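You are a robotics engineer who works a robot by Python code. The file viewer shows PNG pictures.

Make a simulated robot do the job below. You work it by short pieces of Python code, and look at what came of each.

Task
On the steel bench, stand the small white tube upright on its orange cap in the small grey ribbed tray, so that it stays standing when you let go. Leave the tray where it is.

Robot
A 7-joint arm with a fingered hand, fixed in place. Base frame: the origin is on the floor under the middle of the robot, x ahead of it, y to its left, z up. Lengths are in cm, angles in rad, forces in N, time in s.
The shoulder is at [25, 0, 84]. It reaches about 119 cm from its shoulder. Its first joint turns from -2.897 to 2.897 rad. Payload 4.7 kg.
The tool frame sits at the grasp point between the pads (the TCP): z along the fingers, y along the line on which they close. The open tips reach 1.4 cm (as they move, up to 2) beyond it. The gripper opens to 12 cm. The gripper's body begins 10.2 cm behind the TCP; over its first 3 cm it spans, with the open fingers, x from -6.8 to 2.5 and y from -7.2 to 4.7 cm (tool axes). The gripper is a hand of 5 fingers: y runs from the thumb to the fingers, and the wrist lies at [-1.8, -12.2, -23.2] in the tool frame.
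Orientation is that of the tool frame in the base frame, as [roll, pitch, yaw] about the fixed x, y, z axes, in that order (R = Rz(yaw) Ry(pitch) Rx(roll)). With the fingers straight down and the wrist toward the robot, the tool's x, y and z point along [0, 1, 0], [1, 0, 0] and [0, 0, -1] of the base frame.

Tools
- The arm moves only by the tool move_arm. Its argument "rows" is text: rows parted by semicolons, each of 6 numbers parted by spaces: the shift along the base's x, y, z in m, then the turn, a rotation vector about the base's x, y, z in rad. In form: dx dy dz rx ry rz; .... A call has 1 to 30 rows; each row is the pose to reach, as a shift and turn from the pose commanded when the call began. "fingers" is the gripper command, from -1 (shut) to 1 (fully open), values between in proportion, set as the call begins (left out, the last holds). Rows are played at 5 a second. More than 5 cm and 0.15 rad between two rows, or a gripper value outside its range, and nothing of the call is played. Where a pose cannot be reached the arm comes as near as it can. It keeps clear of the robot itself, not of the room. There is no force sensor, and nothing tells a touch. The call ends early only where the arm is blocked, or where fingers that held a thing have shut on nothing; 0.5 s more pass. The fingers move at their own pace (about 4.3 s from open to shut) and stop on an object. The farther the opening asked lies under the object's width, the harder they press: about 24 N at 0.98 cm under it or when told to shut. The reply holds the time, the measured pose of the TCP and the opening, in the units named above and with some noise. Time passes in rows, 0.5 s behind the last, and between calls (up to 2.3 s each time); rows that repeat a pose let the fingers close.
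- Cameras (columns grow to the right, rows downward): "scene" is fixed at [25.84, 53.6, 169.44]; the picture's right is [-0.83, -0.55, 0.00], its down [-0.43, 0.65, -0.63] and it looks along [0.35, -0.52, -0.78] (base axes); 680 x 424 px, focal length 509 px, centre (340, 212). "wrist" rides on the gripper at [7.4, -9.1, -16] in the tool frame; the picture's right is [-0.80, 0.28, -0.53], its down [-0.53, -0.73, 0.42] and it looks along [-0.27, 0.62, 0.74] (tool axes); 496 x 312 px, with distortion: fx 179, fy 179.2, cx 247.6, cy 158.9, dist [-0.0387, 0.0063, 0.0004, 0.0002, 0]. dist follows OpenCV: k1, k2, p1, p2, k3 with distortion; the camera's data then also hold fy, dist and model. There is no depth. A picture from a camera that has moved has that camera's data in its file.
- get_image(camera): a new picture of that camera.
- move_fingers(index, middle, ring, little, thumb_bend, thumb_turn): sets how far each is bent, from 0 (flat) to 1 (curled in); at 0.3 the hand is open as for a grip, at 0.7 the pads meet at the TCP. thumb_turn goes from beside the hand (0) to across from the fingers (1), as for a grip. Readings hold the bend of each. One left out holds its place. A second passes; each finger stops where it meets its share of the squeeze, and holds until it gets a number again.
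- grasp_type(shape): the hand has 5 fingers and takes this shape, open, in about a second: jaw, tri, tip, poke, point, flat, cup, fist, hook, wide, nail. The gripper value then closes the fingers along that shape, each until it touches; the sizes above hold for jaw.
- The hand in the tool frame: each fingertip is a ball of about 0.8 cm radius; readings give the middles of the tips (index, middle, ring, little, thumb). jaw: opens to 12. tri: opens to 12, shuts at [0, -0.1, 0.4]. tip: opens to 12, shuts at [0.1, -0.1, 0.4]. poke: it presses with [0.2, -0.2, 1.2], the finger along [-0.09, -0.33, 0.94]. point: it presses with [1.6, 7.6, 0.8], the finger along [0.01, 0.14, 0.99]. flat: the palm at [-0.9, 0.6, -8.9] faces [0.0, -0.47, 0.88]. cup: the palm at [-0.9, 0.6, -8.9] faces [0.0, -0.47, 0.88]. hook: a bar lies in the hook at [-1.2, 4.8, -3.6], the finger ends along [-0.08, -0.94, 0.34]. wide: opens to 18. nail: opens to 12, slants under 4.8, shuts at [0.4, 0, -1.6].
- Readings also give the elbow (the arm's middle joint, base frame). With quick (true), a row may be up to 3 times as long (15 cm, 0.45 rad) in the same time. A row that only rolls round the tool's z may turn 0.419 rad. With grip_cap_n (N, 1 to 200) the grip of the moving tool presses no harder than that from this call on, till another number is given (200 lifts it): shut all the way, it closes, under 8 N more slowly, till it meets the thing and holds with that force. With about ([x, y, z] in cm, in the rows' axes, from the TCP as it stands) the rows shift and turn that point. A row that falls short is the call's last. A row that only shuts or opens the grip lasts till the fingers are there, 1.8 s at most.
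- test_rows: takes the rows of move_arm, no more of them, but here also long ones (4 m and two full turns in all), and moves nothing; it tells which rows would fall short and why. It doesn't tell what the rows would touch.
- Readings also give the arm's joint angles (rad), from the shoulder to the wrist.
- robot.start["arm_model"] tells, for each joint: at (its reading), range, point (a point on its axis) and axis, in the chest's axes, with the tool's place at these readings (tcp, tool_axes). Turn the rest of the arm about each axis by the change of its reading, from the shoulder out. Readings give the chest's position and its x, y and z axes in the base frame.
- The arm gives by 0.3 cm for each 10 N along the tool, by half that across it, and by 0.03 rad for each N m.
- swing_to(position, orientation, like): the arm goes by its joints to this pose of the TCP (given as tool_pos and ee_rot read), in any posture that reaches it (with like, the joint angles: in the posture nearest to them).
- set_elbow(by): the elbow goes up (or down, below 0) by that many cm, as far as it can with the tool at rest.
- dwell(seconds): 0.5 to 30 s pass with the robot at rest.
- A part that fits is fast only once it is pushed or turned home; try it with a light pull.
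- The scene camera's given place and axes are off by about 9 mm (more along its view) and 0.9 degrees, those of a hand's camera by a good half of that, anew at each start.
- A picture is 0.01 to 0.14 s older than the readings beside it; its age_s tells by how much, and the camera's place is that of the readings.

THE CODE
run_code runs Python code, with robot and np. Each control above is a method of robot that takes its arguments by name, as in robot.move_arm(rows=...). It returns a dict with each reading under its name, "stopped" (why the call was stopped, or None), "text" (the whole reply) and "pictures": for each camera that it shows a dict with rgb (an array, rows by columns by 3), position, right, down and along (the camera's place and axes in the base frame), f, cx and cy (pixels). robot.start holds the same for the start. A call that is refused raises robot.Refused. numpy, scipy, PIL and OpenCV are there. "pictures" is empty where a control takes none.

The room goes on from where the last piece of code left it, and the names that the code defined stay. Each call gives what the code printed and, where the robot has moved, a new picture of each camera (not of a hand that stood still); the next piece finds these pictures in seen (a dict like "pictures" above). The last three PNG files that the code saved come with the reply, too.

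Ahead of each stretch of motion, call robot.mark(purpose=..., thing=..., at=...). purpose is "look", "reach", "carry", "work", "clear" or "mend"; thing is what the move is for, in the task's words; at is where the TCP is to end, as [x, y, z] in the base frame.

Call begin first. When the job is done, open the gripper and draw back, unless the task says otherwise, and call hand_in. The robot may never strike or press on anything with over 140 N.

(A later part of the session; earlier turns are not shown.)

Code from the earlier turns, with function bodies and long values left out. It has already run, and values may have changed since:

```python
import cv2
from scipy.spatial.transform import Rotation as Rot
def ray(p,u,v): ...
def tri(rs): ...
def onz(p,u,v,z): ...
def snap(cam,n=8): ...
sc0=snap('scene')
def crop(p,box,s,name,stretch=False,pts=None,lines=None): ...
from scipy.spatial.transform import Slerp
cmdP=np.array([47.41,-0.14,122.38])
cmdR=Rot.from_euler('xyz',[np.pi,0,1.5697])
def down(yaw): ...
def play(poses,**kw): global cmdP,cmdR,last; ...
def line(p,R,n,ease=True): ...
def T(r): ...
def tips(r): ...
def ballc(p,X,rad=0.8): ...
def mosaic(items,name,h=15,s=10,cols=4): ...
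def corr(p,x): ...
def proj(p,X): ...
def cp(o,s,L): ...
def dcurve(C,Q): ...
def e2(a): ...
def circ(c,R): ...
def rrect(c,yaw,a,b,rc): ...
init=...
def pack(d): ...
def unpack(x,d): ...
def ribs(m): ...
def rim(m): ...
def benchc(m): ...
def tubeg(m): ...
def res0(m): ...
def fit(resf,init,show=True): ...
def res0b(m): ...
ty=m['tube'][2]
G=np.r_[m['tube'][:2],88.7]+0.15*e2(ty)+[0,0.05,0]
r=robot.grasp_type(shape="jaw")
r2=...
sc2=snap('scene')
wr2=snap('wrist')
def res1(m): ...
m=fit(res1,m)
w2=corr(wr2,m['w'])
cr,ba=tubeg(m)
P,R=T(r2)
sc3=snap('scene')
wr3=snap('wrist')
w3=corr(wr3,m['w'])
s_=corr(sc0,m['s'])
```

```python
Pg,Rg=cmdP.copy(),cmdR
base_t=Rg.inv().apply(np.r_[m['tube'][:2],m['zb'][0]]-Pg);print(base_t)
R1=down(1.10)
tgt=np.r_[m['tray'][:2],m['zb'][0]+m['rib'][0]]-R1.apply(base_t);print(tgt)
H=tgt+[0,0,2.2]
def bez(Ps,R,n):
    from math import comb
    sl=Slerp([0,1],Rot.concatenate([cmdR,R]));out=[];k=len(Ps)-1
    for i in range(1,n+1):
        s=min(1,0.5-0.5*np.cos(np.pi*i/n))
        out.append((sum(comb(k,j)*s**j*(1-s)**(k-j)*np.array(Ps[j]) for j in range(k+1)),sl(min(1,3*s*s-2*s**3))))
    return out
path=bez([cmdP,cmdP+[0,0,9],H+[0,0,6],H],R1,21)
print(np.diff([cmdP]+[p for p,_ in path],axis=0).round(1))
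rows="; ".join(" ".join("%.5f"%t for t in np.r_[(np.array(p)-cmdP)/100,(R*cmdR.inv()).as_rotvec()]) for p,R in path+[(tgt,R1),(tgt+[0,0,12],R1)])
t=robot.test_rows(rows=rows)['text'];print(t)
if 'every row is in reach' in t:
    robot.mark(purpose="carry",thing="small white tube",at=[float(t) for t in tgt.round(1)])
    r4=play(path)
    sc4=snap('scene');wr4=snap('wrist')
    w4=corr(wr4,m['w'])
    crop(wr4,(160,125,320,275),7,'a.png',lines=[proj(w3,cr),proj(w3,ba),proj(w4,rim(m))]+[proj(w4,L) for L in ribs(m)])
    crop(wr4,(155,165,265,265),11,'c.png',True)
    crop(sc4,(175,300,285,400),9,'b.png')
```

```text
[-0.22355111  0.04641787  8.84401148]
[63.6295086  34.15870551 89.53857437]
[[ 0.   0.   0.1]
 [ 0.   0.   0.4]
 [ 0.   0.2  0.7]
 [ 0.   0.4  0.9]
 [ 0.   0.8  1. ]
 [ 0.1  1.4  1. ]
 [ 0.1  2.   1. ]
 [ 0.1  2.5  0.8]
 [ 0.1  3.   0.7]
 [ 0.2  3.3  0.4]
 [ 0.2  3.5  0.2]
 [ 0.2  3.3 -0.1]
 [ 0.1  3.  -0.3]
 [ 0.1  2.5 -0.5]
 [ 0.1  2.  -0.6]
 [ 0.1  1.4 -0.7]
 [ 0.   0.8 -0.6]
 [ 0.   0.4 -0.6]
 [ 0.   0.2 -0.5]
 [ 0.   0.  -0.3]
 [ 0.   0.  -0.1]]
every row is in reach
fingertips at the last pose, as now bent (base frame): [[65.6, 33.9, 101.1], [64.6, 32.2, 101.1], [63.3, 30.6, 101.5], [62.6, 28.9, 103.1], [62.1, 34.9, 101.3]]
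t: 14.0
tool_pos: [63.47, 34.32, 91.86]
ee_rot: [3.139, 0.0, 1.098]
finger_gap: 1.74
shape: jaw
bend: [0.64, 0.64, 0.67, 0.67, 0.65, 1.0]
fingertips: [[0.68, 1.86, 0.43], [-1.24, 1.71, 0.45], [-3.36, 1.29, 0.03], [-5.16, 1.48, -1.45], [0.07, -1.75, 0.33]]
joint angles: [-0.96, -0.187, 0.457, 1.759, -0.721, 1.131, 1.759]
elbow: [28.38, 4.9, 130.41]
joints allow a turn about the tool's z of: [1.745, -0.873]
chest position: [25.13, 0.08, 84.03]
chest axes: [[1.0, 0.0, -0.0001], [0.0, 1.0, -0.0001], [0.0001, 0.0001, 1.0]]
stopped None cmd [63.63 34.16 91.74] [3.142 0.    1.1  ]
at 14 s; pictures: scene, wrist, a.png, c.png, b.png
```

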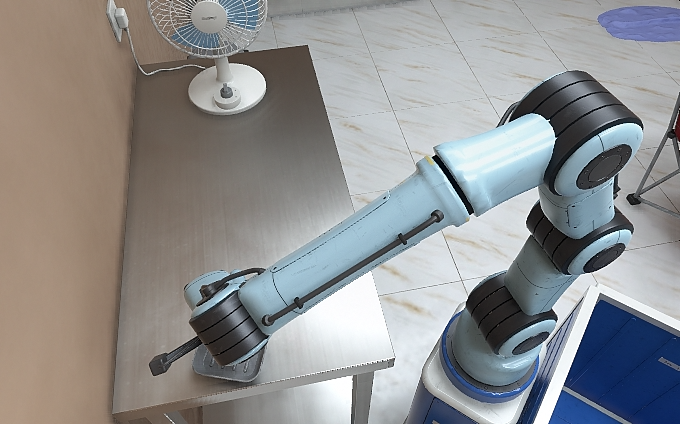

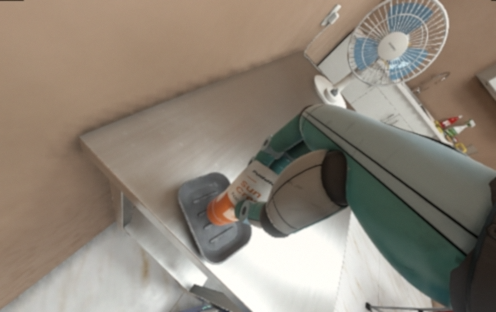

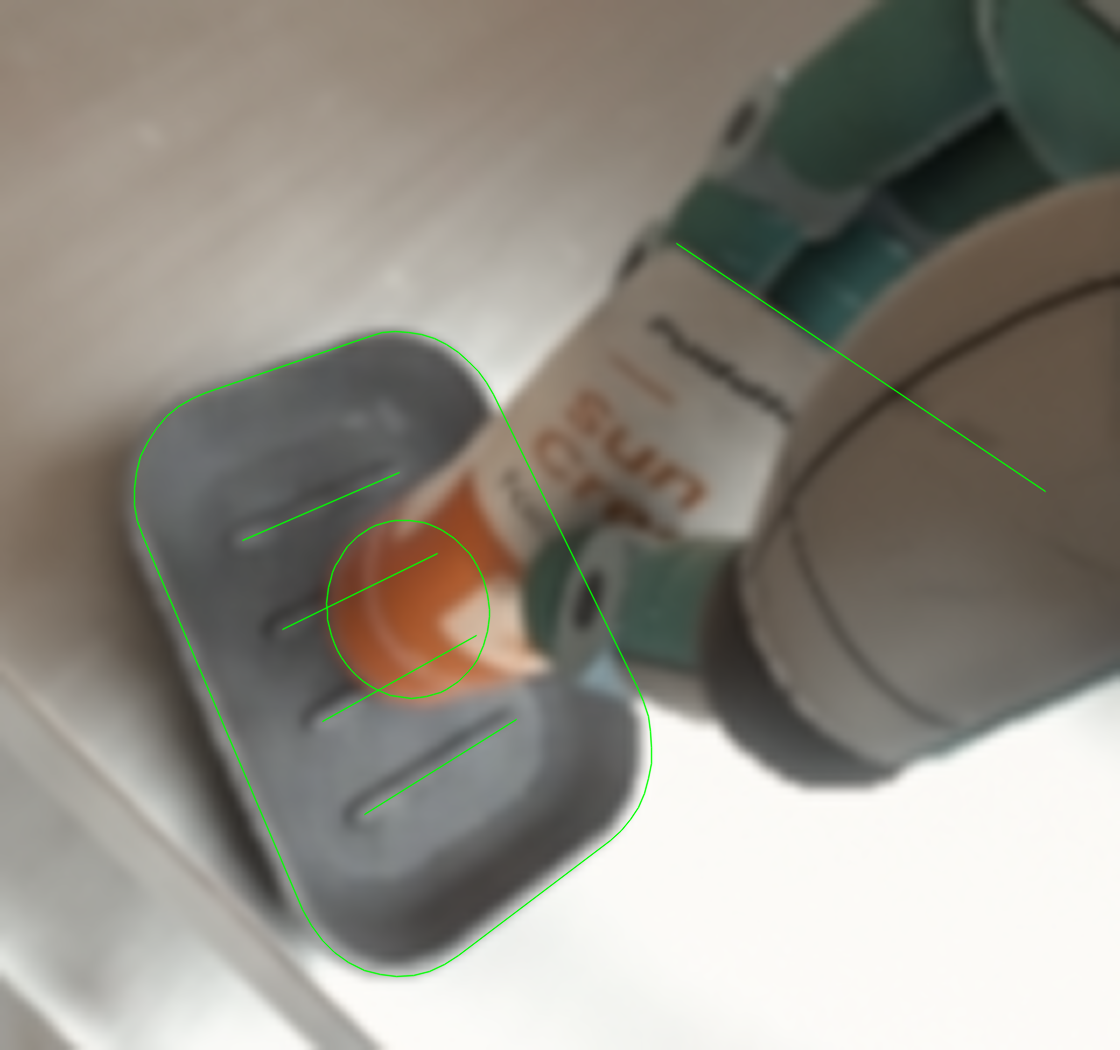

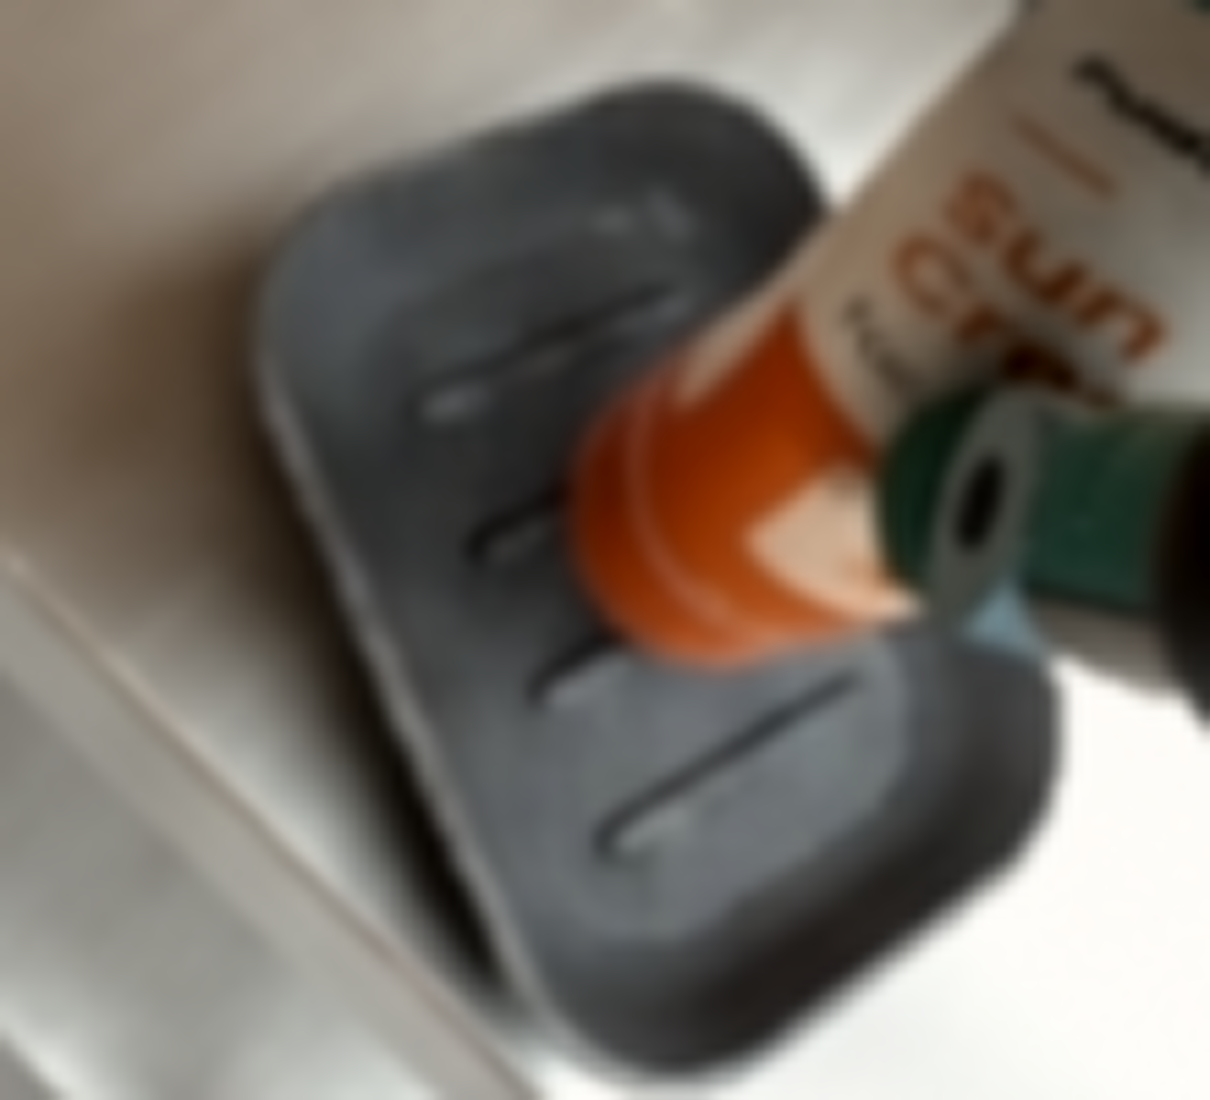

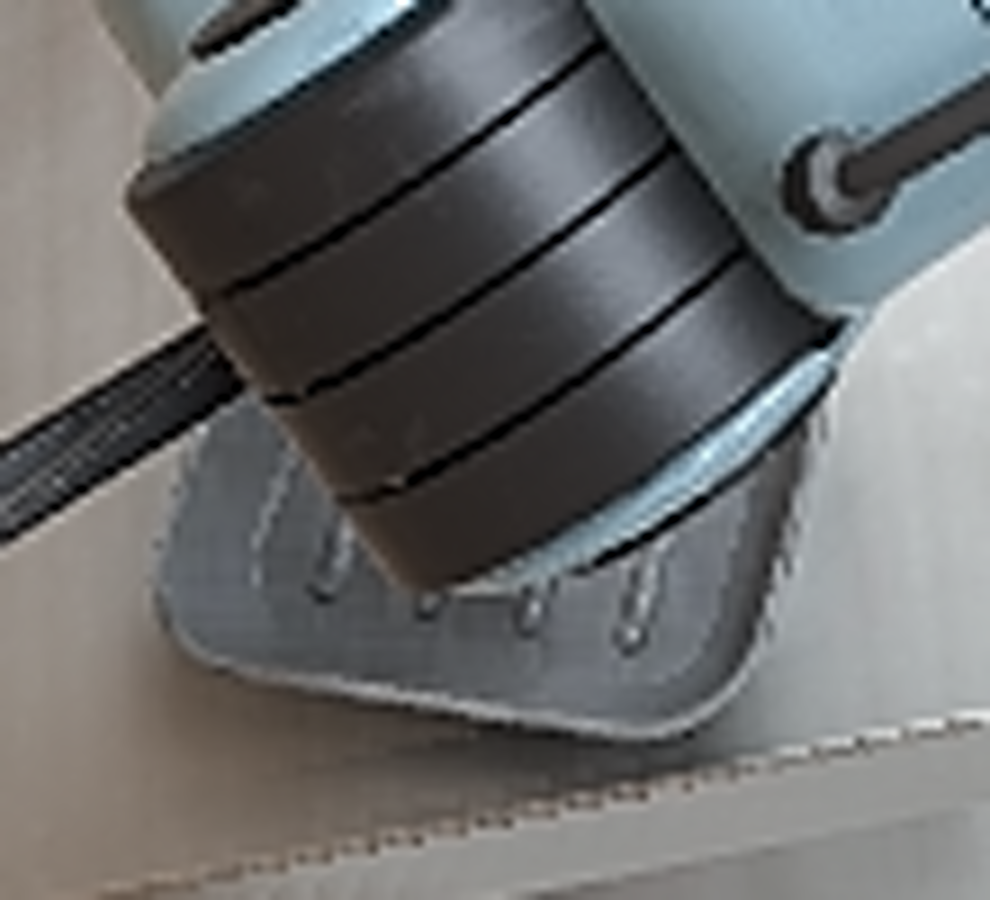

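```python
def res2(m):
    o=res1(m);w4=corr(wr4,m['w'])
    rb=np.vstack(ribs(m))
    o['rib4']=(proj(w4,rb[[0,1,3,5,6,7]])-cp((155,165),11,[(675,300),(435,405),(492,550),(553,697),(858,692),(617,846)]))/0.7
    o['r4']=dcurve(proj(w4,rim(m)),cp((155,165),11,[(660,75),(560,105),(430,160),(320,205),(252,330),(275,450),(370,660),(480,900),(560,1040),(670,1085),(780,1045),(900,955),(1020,860),(1065,740),(825,200),(760,110)]))/1.0
    c0,c1,c2=benchc(m)
    o['b4']=(proj(w4,c1)-(80,136))/1.2
    o['e4']=dcurve(proj(w4,np.linspace(c0*0.8+c1*0.2,c1,30)),cp((155,165),11,[(10,555),(270,815),(535,1095)]))/0.7
    return o
m2=fit(res2,m)
w4=corr(wr4,m2['w']);w3=corr(wr3,m2['w']);cr,ba=tubeg(m2)
def B(p): return np.array([p['right'],p['down'],p['along']]).T
def carry(X,a,b): return (np.atleast_2d(X)-a['position'])@B(a)@B(b).T+b['position']
bc=carry(ba[:-1].mean(0),w3,w4)[0];top=carry(cr.mean(0),w3,w4)[0]
goal=np.r_[m2['tray'][:2],m2['zb'][0]+m2['rib'][0]]
print('base now',bc,'top',top,'goal',goal,'delta',goal-bc)
crop(wr4,(155,165,265,265),11,'c.png',True,lines=[proj(w4,rim(m2)),proj(w4,circ(goal,1.82))]+[proj(w4,L) for L in ribs(m2)])
mosaic([(wr2,(218,213)),(wr3,(218,213)),(wr4,(218,213)),(wr2,(258,170)),(wr3,(258,170)),(wr4,(258,170)),(wr4,(80,136))],'b.png',h=18,s=10,cols=3)
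def shift(a,b,box):
    f=lambda p:(lambda g:g-cv2.GaussianBlur(g,(0,0),3))(np.log(p['rgb'][...,2].astype(np.float32)+10))
    A,Bm=f(a),f(b);k=10;x0,y0,x1,y1=box
    t=cv2.resize(A[y0-8:y1+8,x0-8:x1+8],None,fx=k,fy=k,interpolation=cv2.INTER_CUBIC)[8*k:-8*k,8*k:-8*k]
    s=cv2.resize(Bm[y0-8:y1+8,x0-8:x1+8],None,fx=k,fy=k,interpolation=cv2.INTER_CUBIC)
    _,v,_,l=cv2.minMaxLoc(cv2.matchTemplate(s,t,cv2.TM_CCOEFF_NORMED));return (round(l[0]/k-8,1),round(l[1]/k-8,1),round(v,2))
boxes=[(250,166,270,182),(238,178,260,195),(211,204,232,219)]
for a,b in((wr2,wr3),(wr2,wr4),(wr3,wr4)): print([shift(a,b,x) for x in boxes])
```

```text
s [-0.393 -0.201  0.971 -0.011 -0.004  0.006] +- [0.288 0.282 0.242 0.003 0.003 0.002]
w [-0.225  0.115  0.224  0.002 -0.001  0.001] +- [0.081 0.087 0.185 0.003 0.002 0.003]
zb [79.705] +- [0.233]
bench [38.972 17.379  0.783 49.859 99.798] +- [0.097 0.159 0.002 0.162 0.535]
tube [61.985  3.057  0.792 14.265  3.077  1.784] +- [0.074 0.128 0.016 0.197 0.044 0.094]
tray [63.6   34.006  0.423  6.16   4.436  2.44   2.278] +- [0.077 0.126 0.008 0.051 0.043 0.168 0.185]
rib [0.856 2.097 2.051] +- [0.191 0.029 0.035]
knob [110.951 -19.43   83.918] +- [0.708 0.531 0.517]
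ps [-0.8 -0.4  1.1 -1.1 -0.4  0.6]
pw [-0.8  0.4  0.5  0.3 -0.2  0.2]
bs [ 0.1  0.  -0.1 -0.6 -0.2  0.4]
b0 [-0.4  0.1 -0.  -0.8]
b1 [ 0.2 -0.3]
k [ 0.   0.1  0.1 -0.2]
cs [ 0.1  0.7  0.4 -0.4]
c0 [-0.4  1.7]
c1 [0.5 0.3 0.1 0.2]
as [ 0.1  0.2 -0.2  0.6  0. ]
a0 [0.6 0.3 0.6]
a1 [-0.5 -0.3  0.3]
rs [-0.7 -0.5 -0.2 -0.6 -1.  -0.4 -0.9 -0.2  0.4 -0.6 -0.4  0.4  0.6  0.6  0.1 -0.7]
r0 [ 0.8  0.9  0.9 -0.  -0.   0.4  0.5  0.8 -0.   0.1  0.1  0.7  0.6  0.3 -0.1  0.5]
ribs [-0.7 -0.3 -0.4  0.4 -0.9  0.5 -0.5  0.3 -0.6  0.4 -0.3  0.1 -0.3  0.3 -0.3  0. ]
prib [0.9]
fs [-0.8  0.4  0.  -0.2 -0.8 -0.4]
f0 [ 0.6  0.6  0.3  0.8  0.3  0.8  0.5 -0.7]
f1 [-0.4  0.2 -0.7 -0.1  0.  -0.2]
c2 [ 0.3 -0. ]
c2l [0.]
a2 [-0.6 -0.8 -0.8  0.   1.3]
b2 [ 0.7 -0.5]
k2 [-0.   0.2]
rib4 [-0.2  0.  -1.1  0.2 -0.4 -0.3  0.  -0.6 -0.  -0.1  0.3 -0.7]
r4 [ 0.7  0.5 -0.4 -0.   0.3  0.9  0.5 -0.1 -0.5 -0.6 -0.2 -0.2 -0.2 -0.2 -0.5  0.1]
b4 [-0.2  0.6]
e4 [ 0.3  0.5 -1.1]
base now [63.70439769 34.21192995 82.71497356] top [63.6173006  34.19979676 96.97978638] goal [63.5997062  34.0063159  80.56086232] delta [-0.10469149 -0.20561404 -2.15411124]
[(0.5, -1.0, 0.94), (0.1, -0.9, 0.97), (-0.3, -0.6, 0.94)]
[(-0.1, 0.5, 0.95), (-0.2, 0.2, 0.96), (-0.3, -0.5, 0.91)]
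[(-0.5, 1.5, 0.97), (-0.3, 1.1, 0.96), (0.1, 0.2, 0.95)]
at 14 s; pictures: c.png, b.png
```

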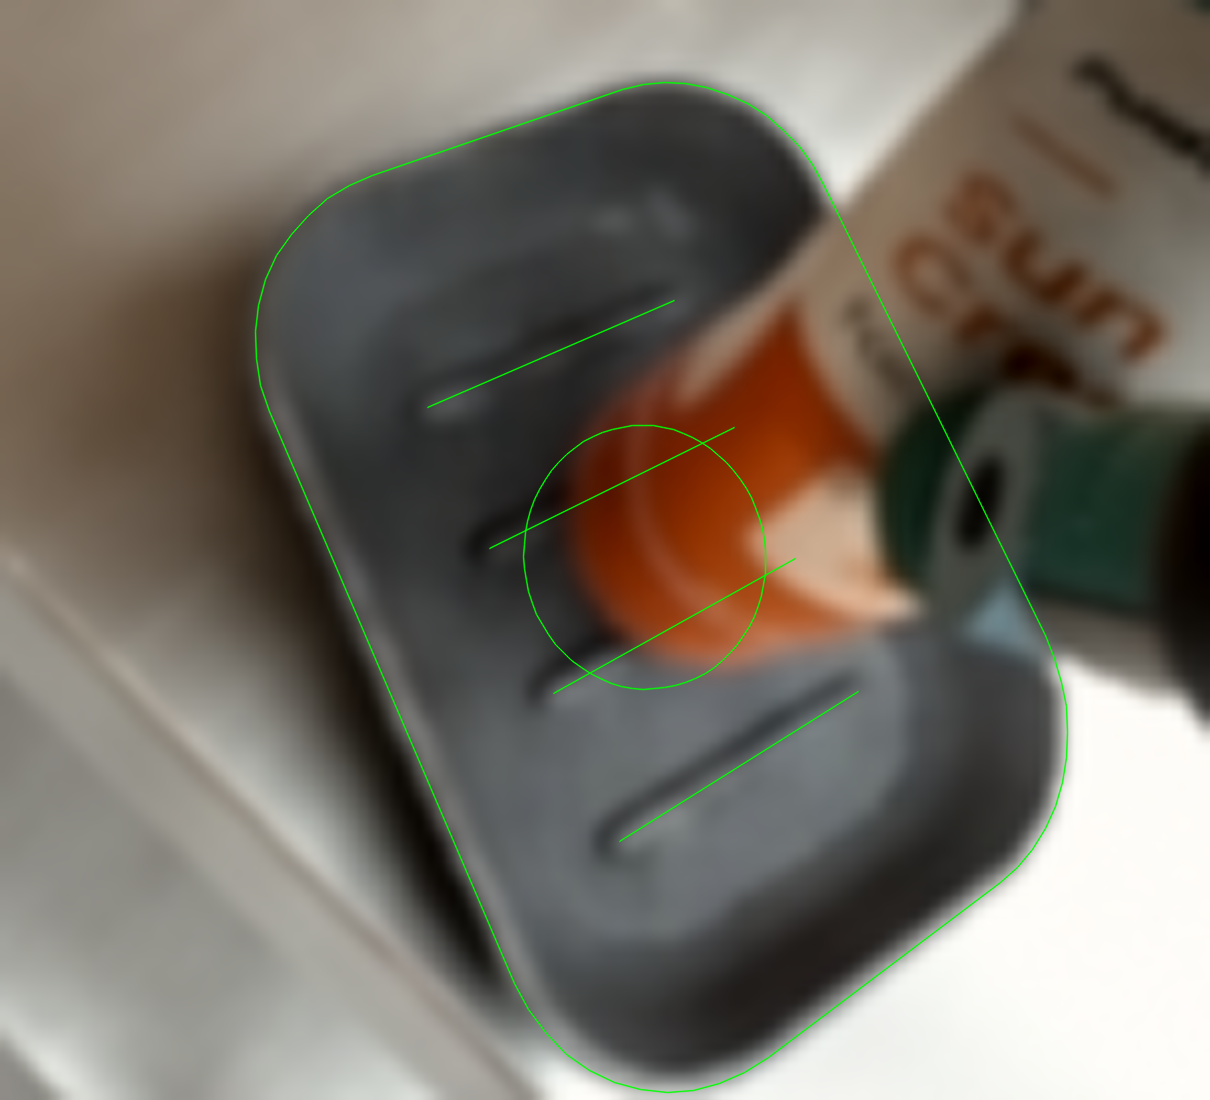

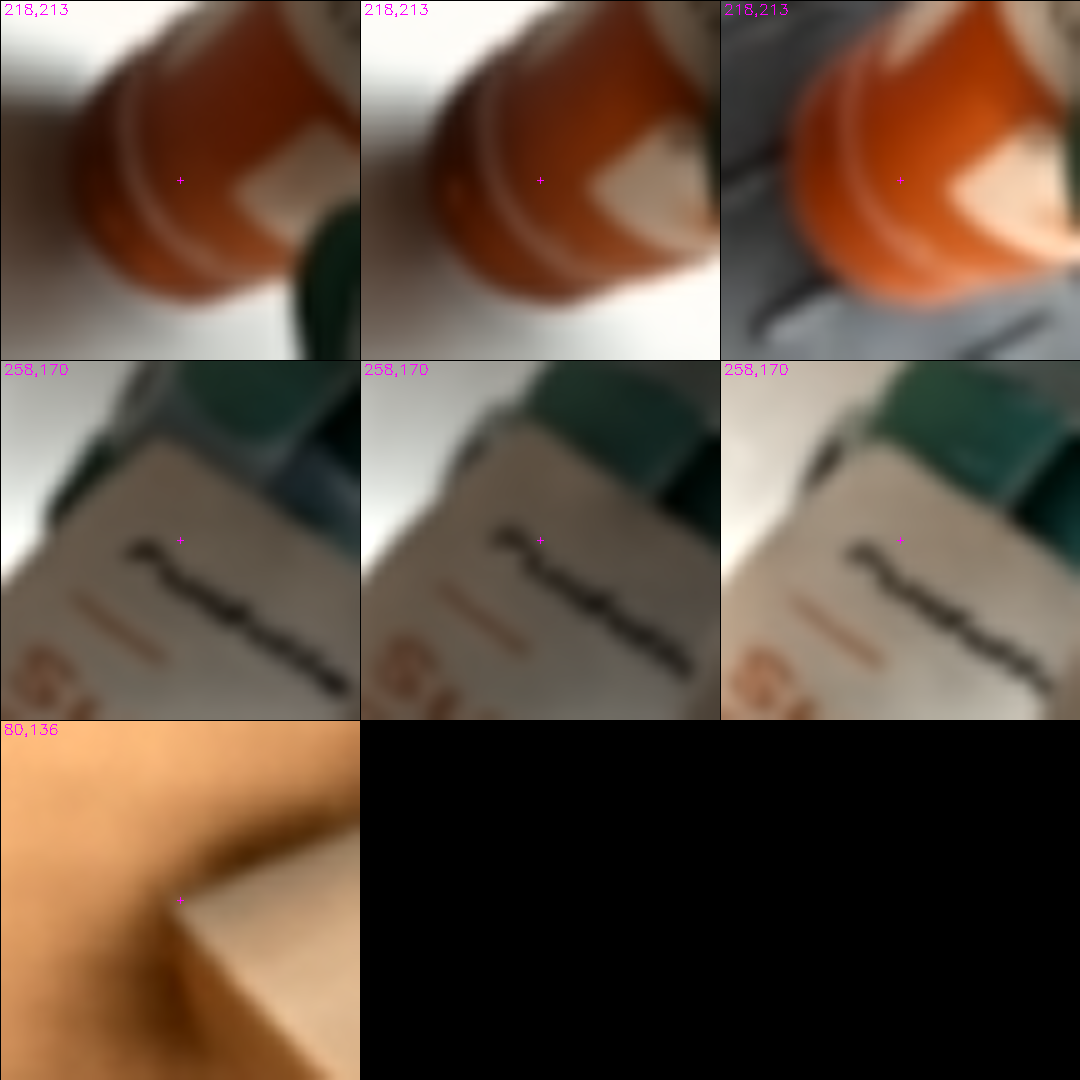

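```python
D=cmdP+[-0.10,-0.20,-2.35]
robot.mark(purpose="carry",thing="small white tube",at=[float(t) for t in D.round(1)])
r5=play(line(D,cmdR,6))
sc5=snap('scene');wr5=snap('wrist')
w5=corr(wr5,m2['w'])
bc=carry(ba[:-1].mean(0),w3,w5)[0];top=carry(cr.mean(0),w3,w5)[0]
print('base',bc,'top',top,'delta',goal-bc,'over bench',bc[2]-m2['zb'][0])
print([shift(wr4,wr5,x) for x in boxes])
crop(wr5,(155,165,265,265),11,'c.png',True,lines=[proj(w5,rim(m2)),proj(w5,circ(goal,1.82))]+[proj(w5,L) for L in ribs(m2)])
crop(wr5,(185,185,245,245),18,'a.png',(20,170))
```

```text
t: 15.5
tool_pos: [63.52, 33.98, 89.78]
ee_rot: [3.138, -0.004, 1.097]
finger_gap: 1.81
shape: jaw
bend: [0.64, 0.64, 0.67, 0.67, 0.65, 1.0]
fingertips: [[0.68, 1.86, 0.43], [-1.34, 1.78, 0.41], [-3.36, 1.29, 0.03], [-5.16, 1.48, -1.45], [0.07, -1.75, 0.33]]
joint angles: [-0.956, -0.188, 0.482, 1.782, -0.738, 1.093, 1.792]
elbow: [28.68, 5.2, 130.18]
joints allow a turn about the tool's z of: [1.745, -0.873]
chest position: [25.12, 0.07, 84.03]
chest axes: [[1.0, -0.0001, 0.0], [0.0001, 1.0, 0.0], [0.0, 0.0, 1.0]]
stopped None cmd [63.53 33.96 89.39] [3.142 0.    1.1  ]
base [63.8305174  33.75771392 80.69945363] top [63.70463292 33.70766904 94.96389426] delta [-0.23081119  0.24860198 -0.13859131] over bench 0.9948714095474855
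[(0.5, -1.0, 0.99), (0.5, -0.6, 0.99), (0.3, 0.1, 0.98)]
at 16 s; pictures: scene, wrist, c.png, a.png
```

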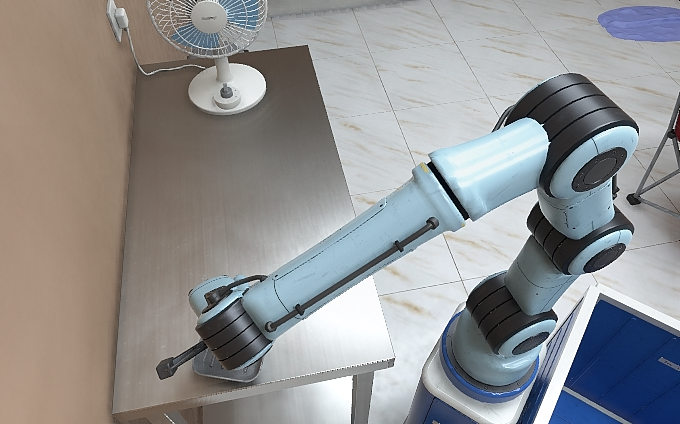

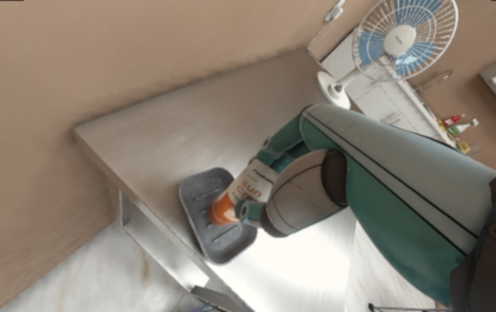

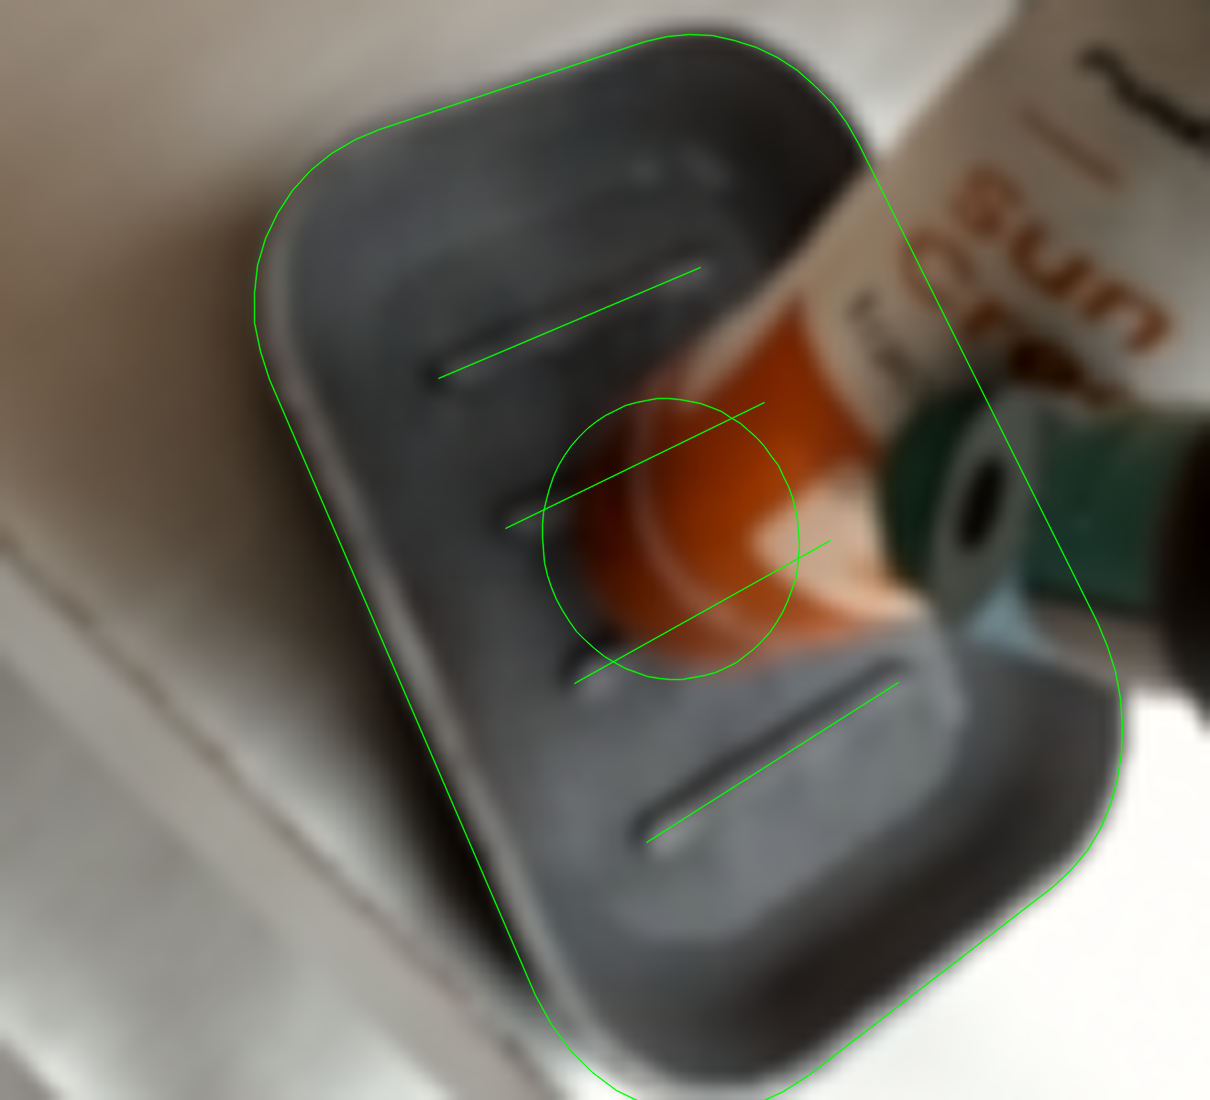

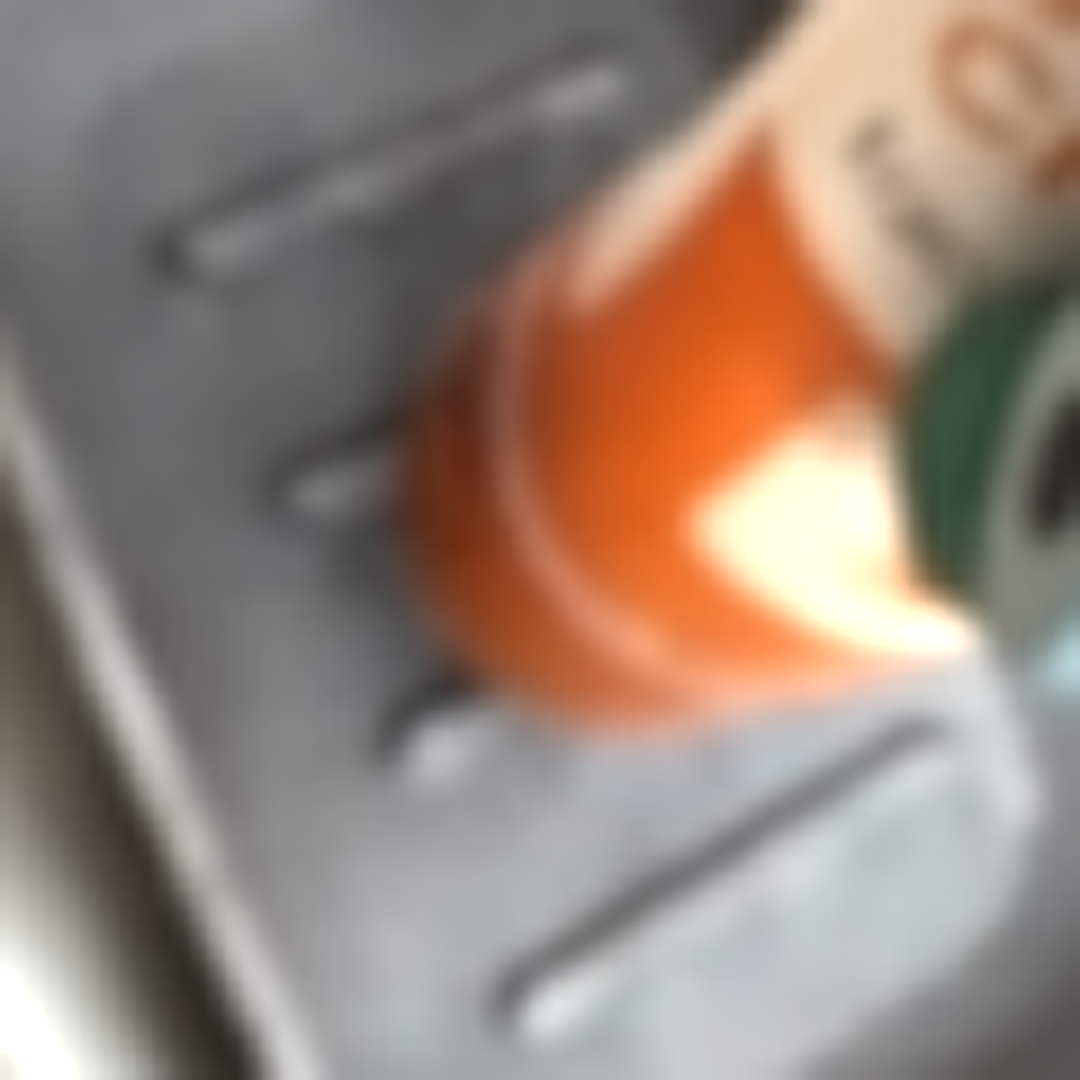

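```python
robot.mark(purpose="clear",thing="small white tube",at=[float(t) for t in cmdP.round(1)])
r6=play([(cmdP,cmdR)],fingers=-0.4)
wr6=snap('wrist');sc6=snap('scene')
w6=corr(wr6,m2['w'])
print([shift(wr5,wr6,x) for x in boxes],[shift(wr2,wr6,x) for x in boxes])
crop(wr6,(160,125,320,275),7,'a.png',lines=[proj(w3,cr),proj(w3,ba)])
```

```text
t: 17.0
tool_pos: [63.54, 33.93, 89.4]
ee_rot: [3.141, 0.001, 1.097]
finger_gap: 3.61
shape: jaw
bend: [0.58, 0.58, 0.58, 0.58, 0.58, 1.0]
fingertips: [[0.73, 2.71, 0.52], [-1.34, 2.74, 0.47], [-3.28, 2.72, 0.11], [-5.07, 2.9, -1.39], [-0.07, -2.83, 0.43]]
joint angles: [-0.956, -0.188, 0.485, 1.784, -0.738, 1.089, 1.796]
elbow: [28.88, 5.41, 129.79]
joints allow a turn about the tool's z of: [1.745, -0.873]
chest position: [25.13, 0.08, 84.03]
chest axes: [[1.0, 0.0, -0.0001], [0.0, 1.0, -0.0001], [0.0001, 0.0001, 1.0]]
stopped None cmd [63.53 33.96 89.39] [3.142 0.    1.1  ]
[(2.3, -1.8, 0.97), (1.8, -1.5, 0.98), (0.8, -0.7, 0.95)] [(2.7, -2.3, 0.92), (2.1, -1.8, 0.95), (0.9, -1.1, 0.94)]
at 17 s; pictures: scene, wrist, a.png
```

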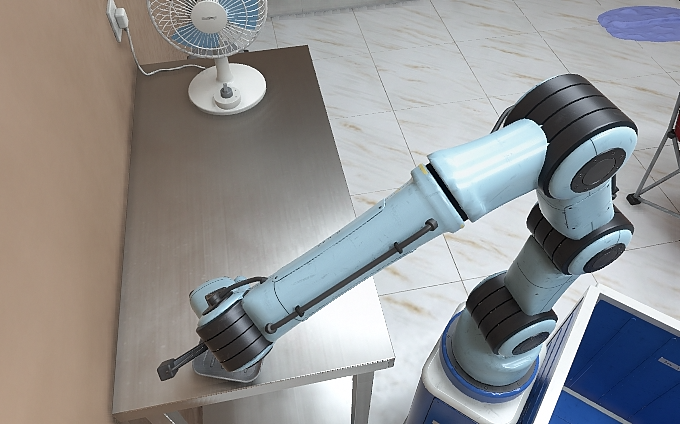

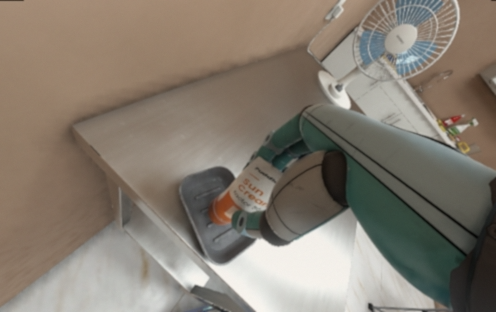

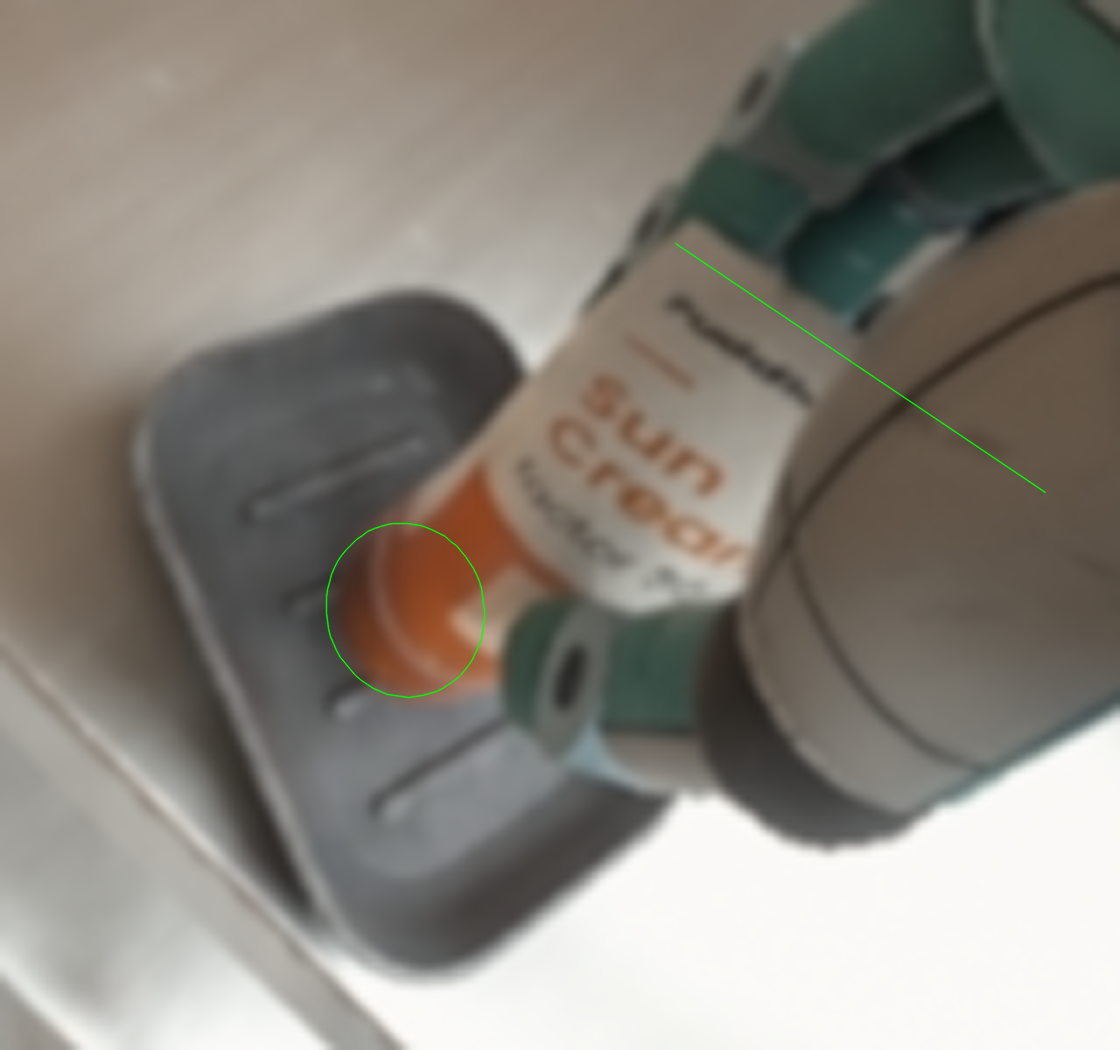

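```python
E=np.array([58,21,110.])
robot.mark(purpose="clear",thing="small white tube",at=[float(t) for t in E])
p0=cmdP.copy();path=[];n=15
for i in range(1,n+1):
    s=0.5-0.5*np.cos(np.pi*min(1,i/13));h=0.5-0.5*np.cos(np.pi*max(0,(i-6)/(n-6)))
    path.append((np.r_[p0[:2]+(E-p0)[:2]*h,p0[2]+(E-p0)[2]*s],cmdR))
print(np.array([p-p0 for p,_ in path]).round(1))
r7=play(path,fingers=1)
wr7=snap('wrist');sc7=snap('scene')
s_=corr(sc7,m2['s']);w7=corr(wr7,m2['w'])
b7=np.r_[bc[:2],80.68];yaw=1.10;c7=np.array([b7+[0,0,m2['tube'][3]]+s*3.08*e2(yaw) for s in (1,-1)])
crop(sc7,(170,305,285,400),9,'a.png',lines=[proj(s_,rim(m2)),proj(s_,c7),proj(s_,circ(b7,1.8))])
crop(sc7,(170,305,285,400),9,'b.png')
```

```text
[[  0.    0.    0.3]
 [  0.    0.    1.2]
 [  0.    0.    2.6]
 [  0.    0.    4.5]
 [  0.    0.    6.7]
 [  0.    0.    9.1]
 [ -0.2  -0.4  11.5]
 [ -0.6  -1.5  14. ]
 [ -1.4  -3.2  16.2]
 [ -2.3  -5.4  18. ]
 [ -3.2  -7.6  19.4]
 [ -4.1  -9.7  20.3]
 [ -4.9 -11.4  20.6]
 [ -5.4 -12.6  20.6]
 [ -5.5 -13.   20.6]]
t: 20.5
tool_pos: [57.97, 20.87, 110.09]
ee_rot: [3.141, 0.0, 1.097]
finger_gap: 11.46
shape: jaw
bend: [0.31, 0.3, 0.3, 0.3, 0.33, 0.97]
fingertips: [[0.71, 6.53, 0.44], [-1.29, 6.8, 0.51], [-3.37, 6.92, -0.04], [-5.09, 6.7, -2.28], [0.03, -6.81, 0.17]]
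joint angles: [-0.866, -0.45, 0.278, 1.782, -0.637, 1.401, 1.408]
elbow: [17.95, -7.94, 130.31]
joints allow a turn about the tool's z of: [1.222, -3.316]
chest position: [25.13, 0.07, 84.03]
chest axes: [[1.0, 0.0, -0.0001], [0.0, 1.0, 0.0], [0.0001, 0.0, 1.0]]
stopped None cmd [ 58.  21. 110.] [3.142 0.    1.1  ]
at 20 s; pictures: scene, wrist, a.png, b.png
```

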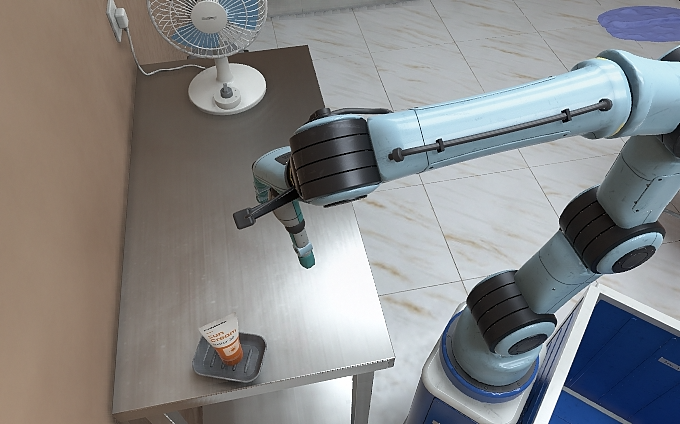

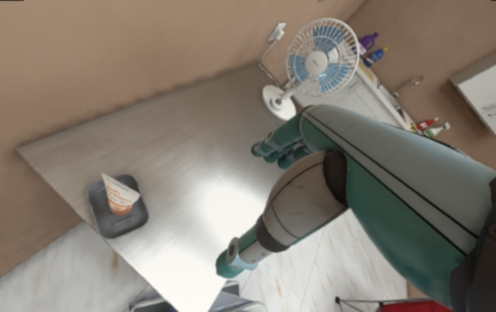

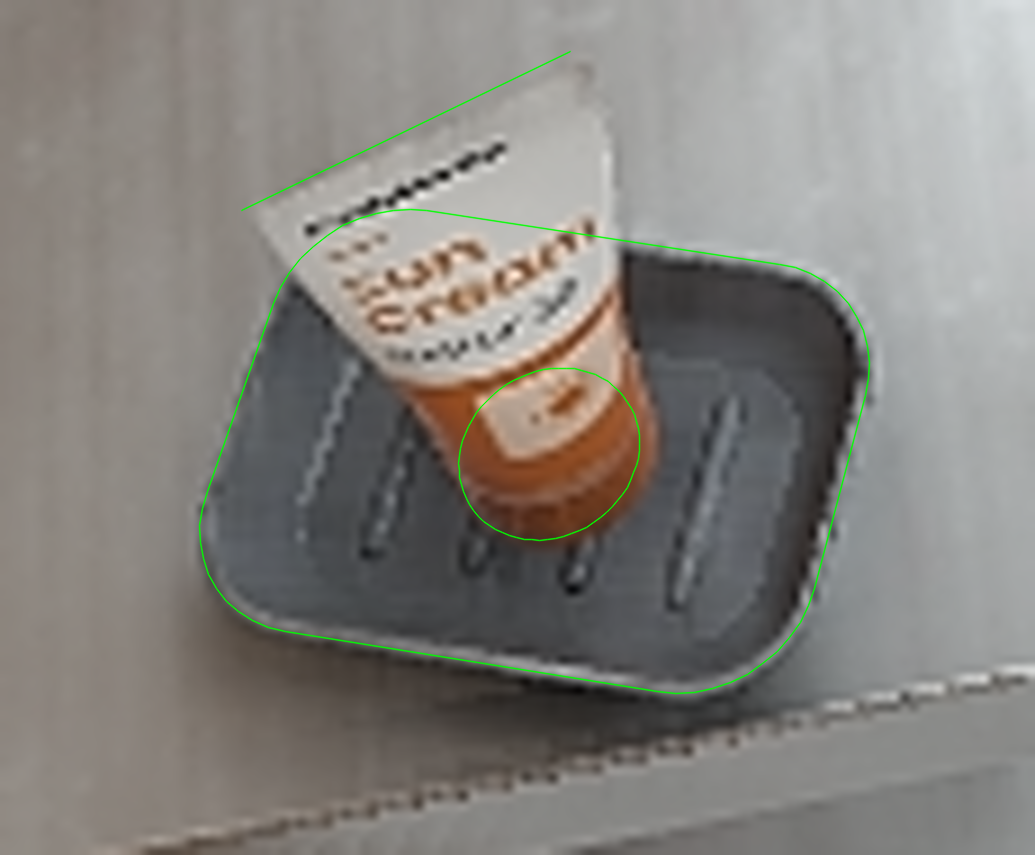

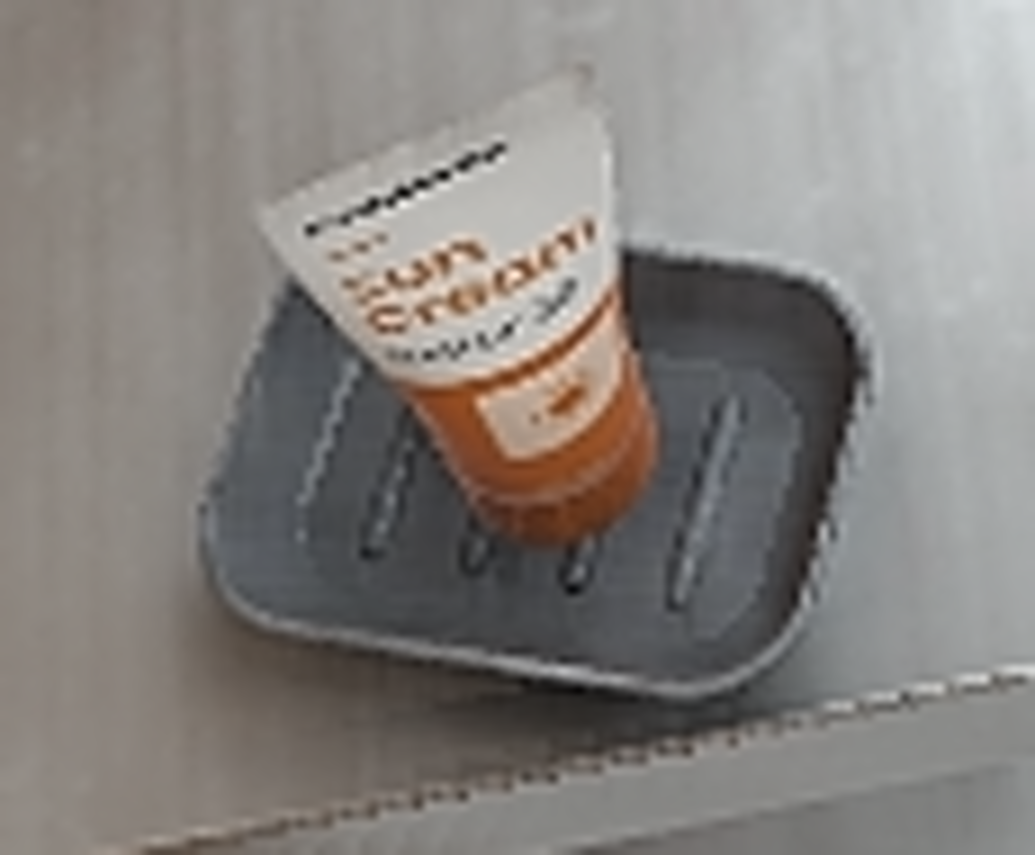

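Request:
hand_in()

```text
Handed in.
```

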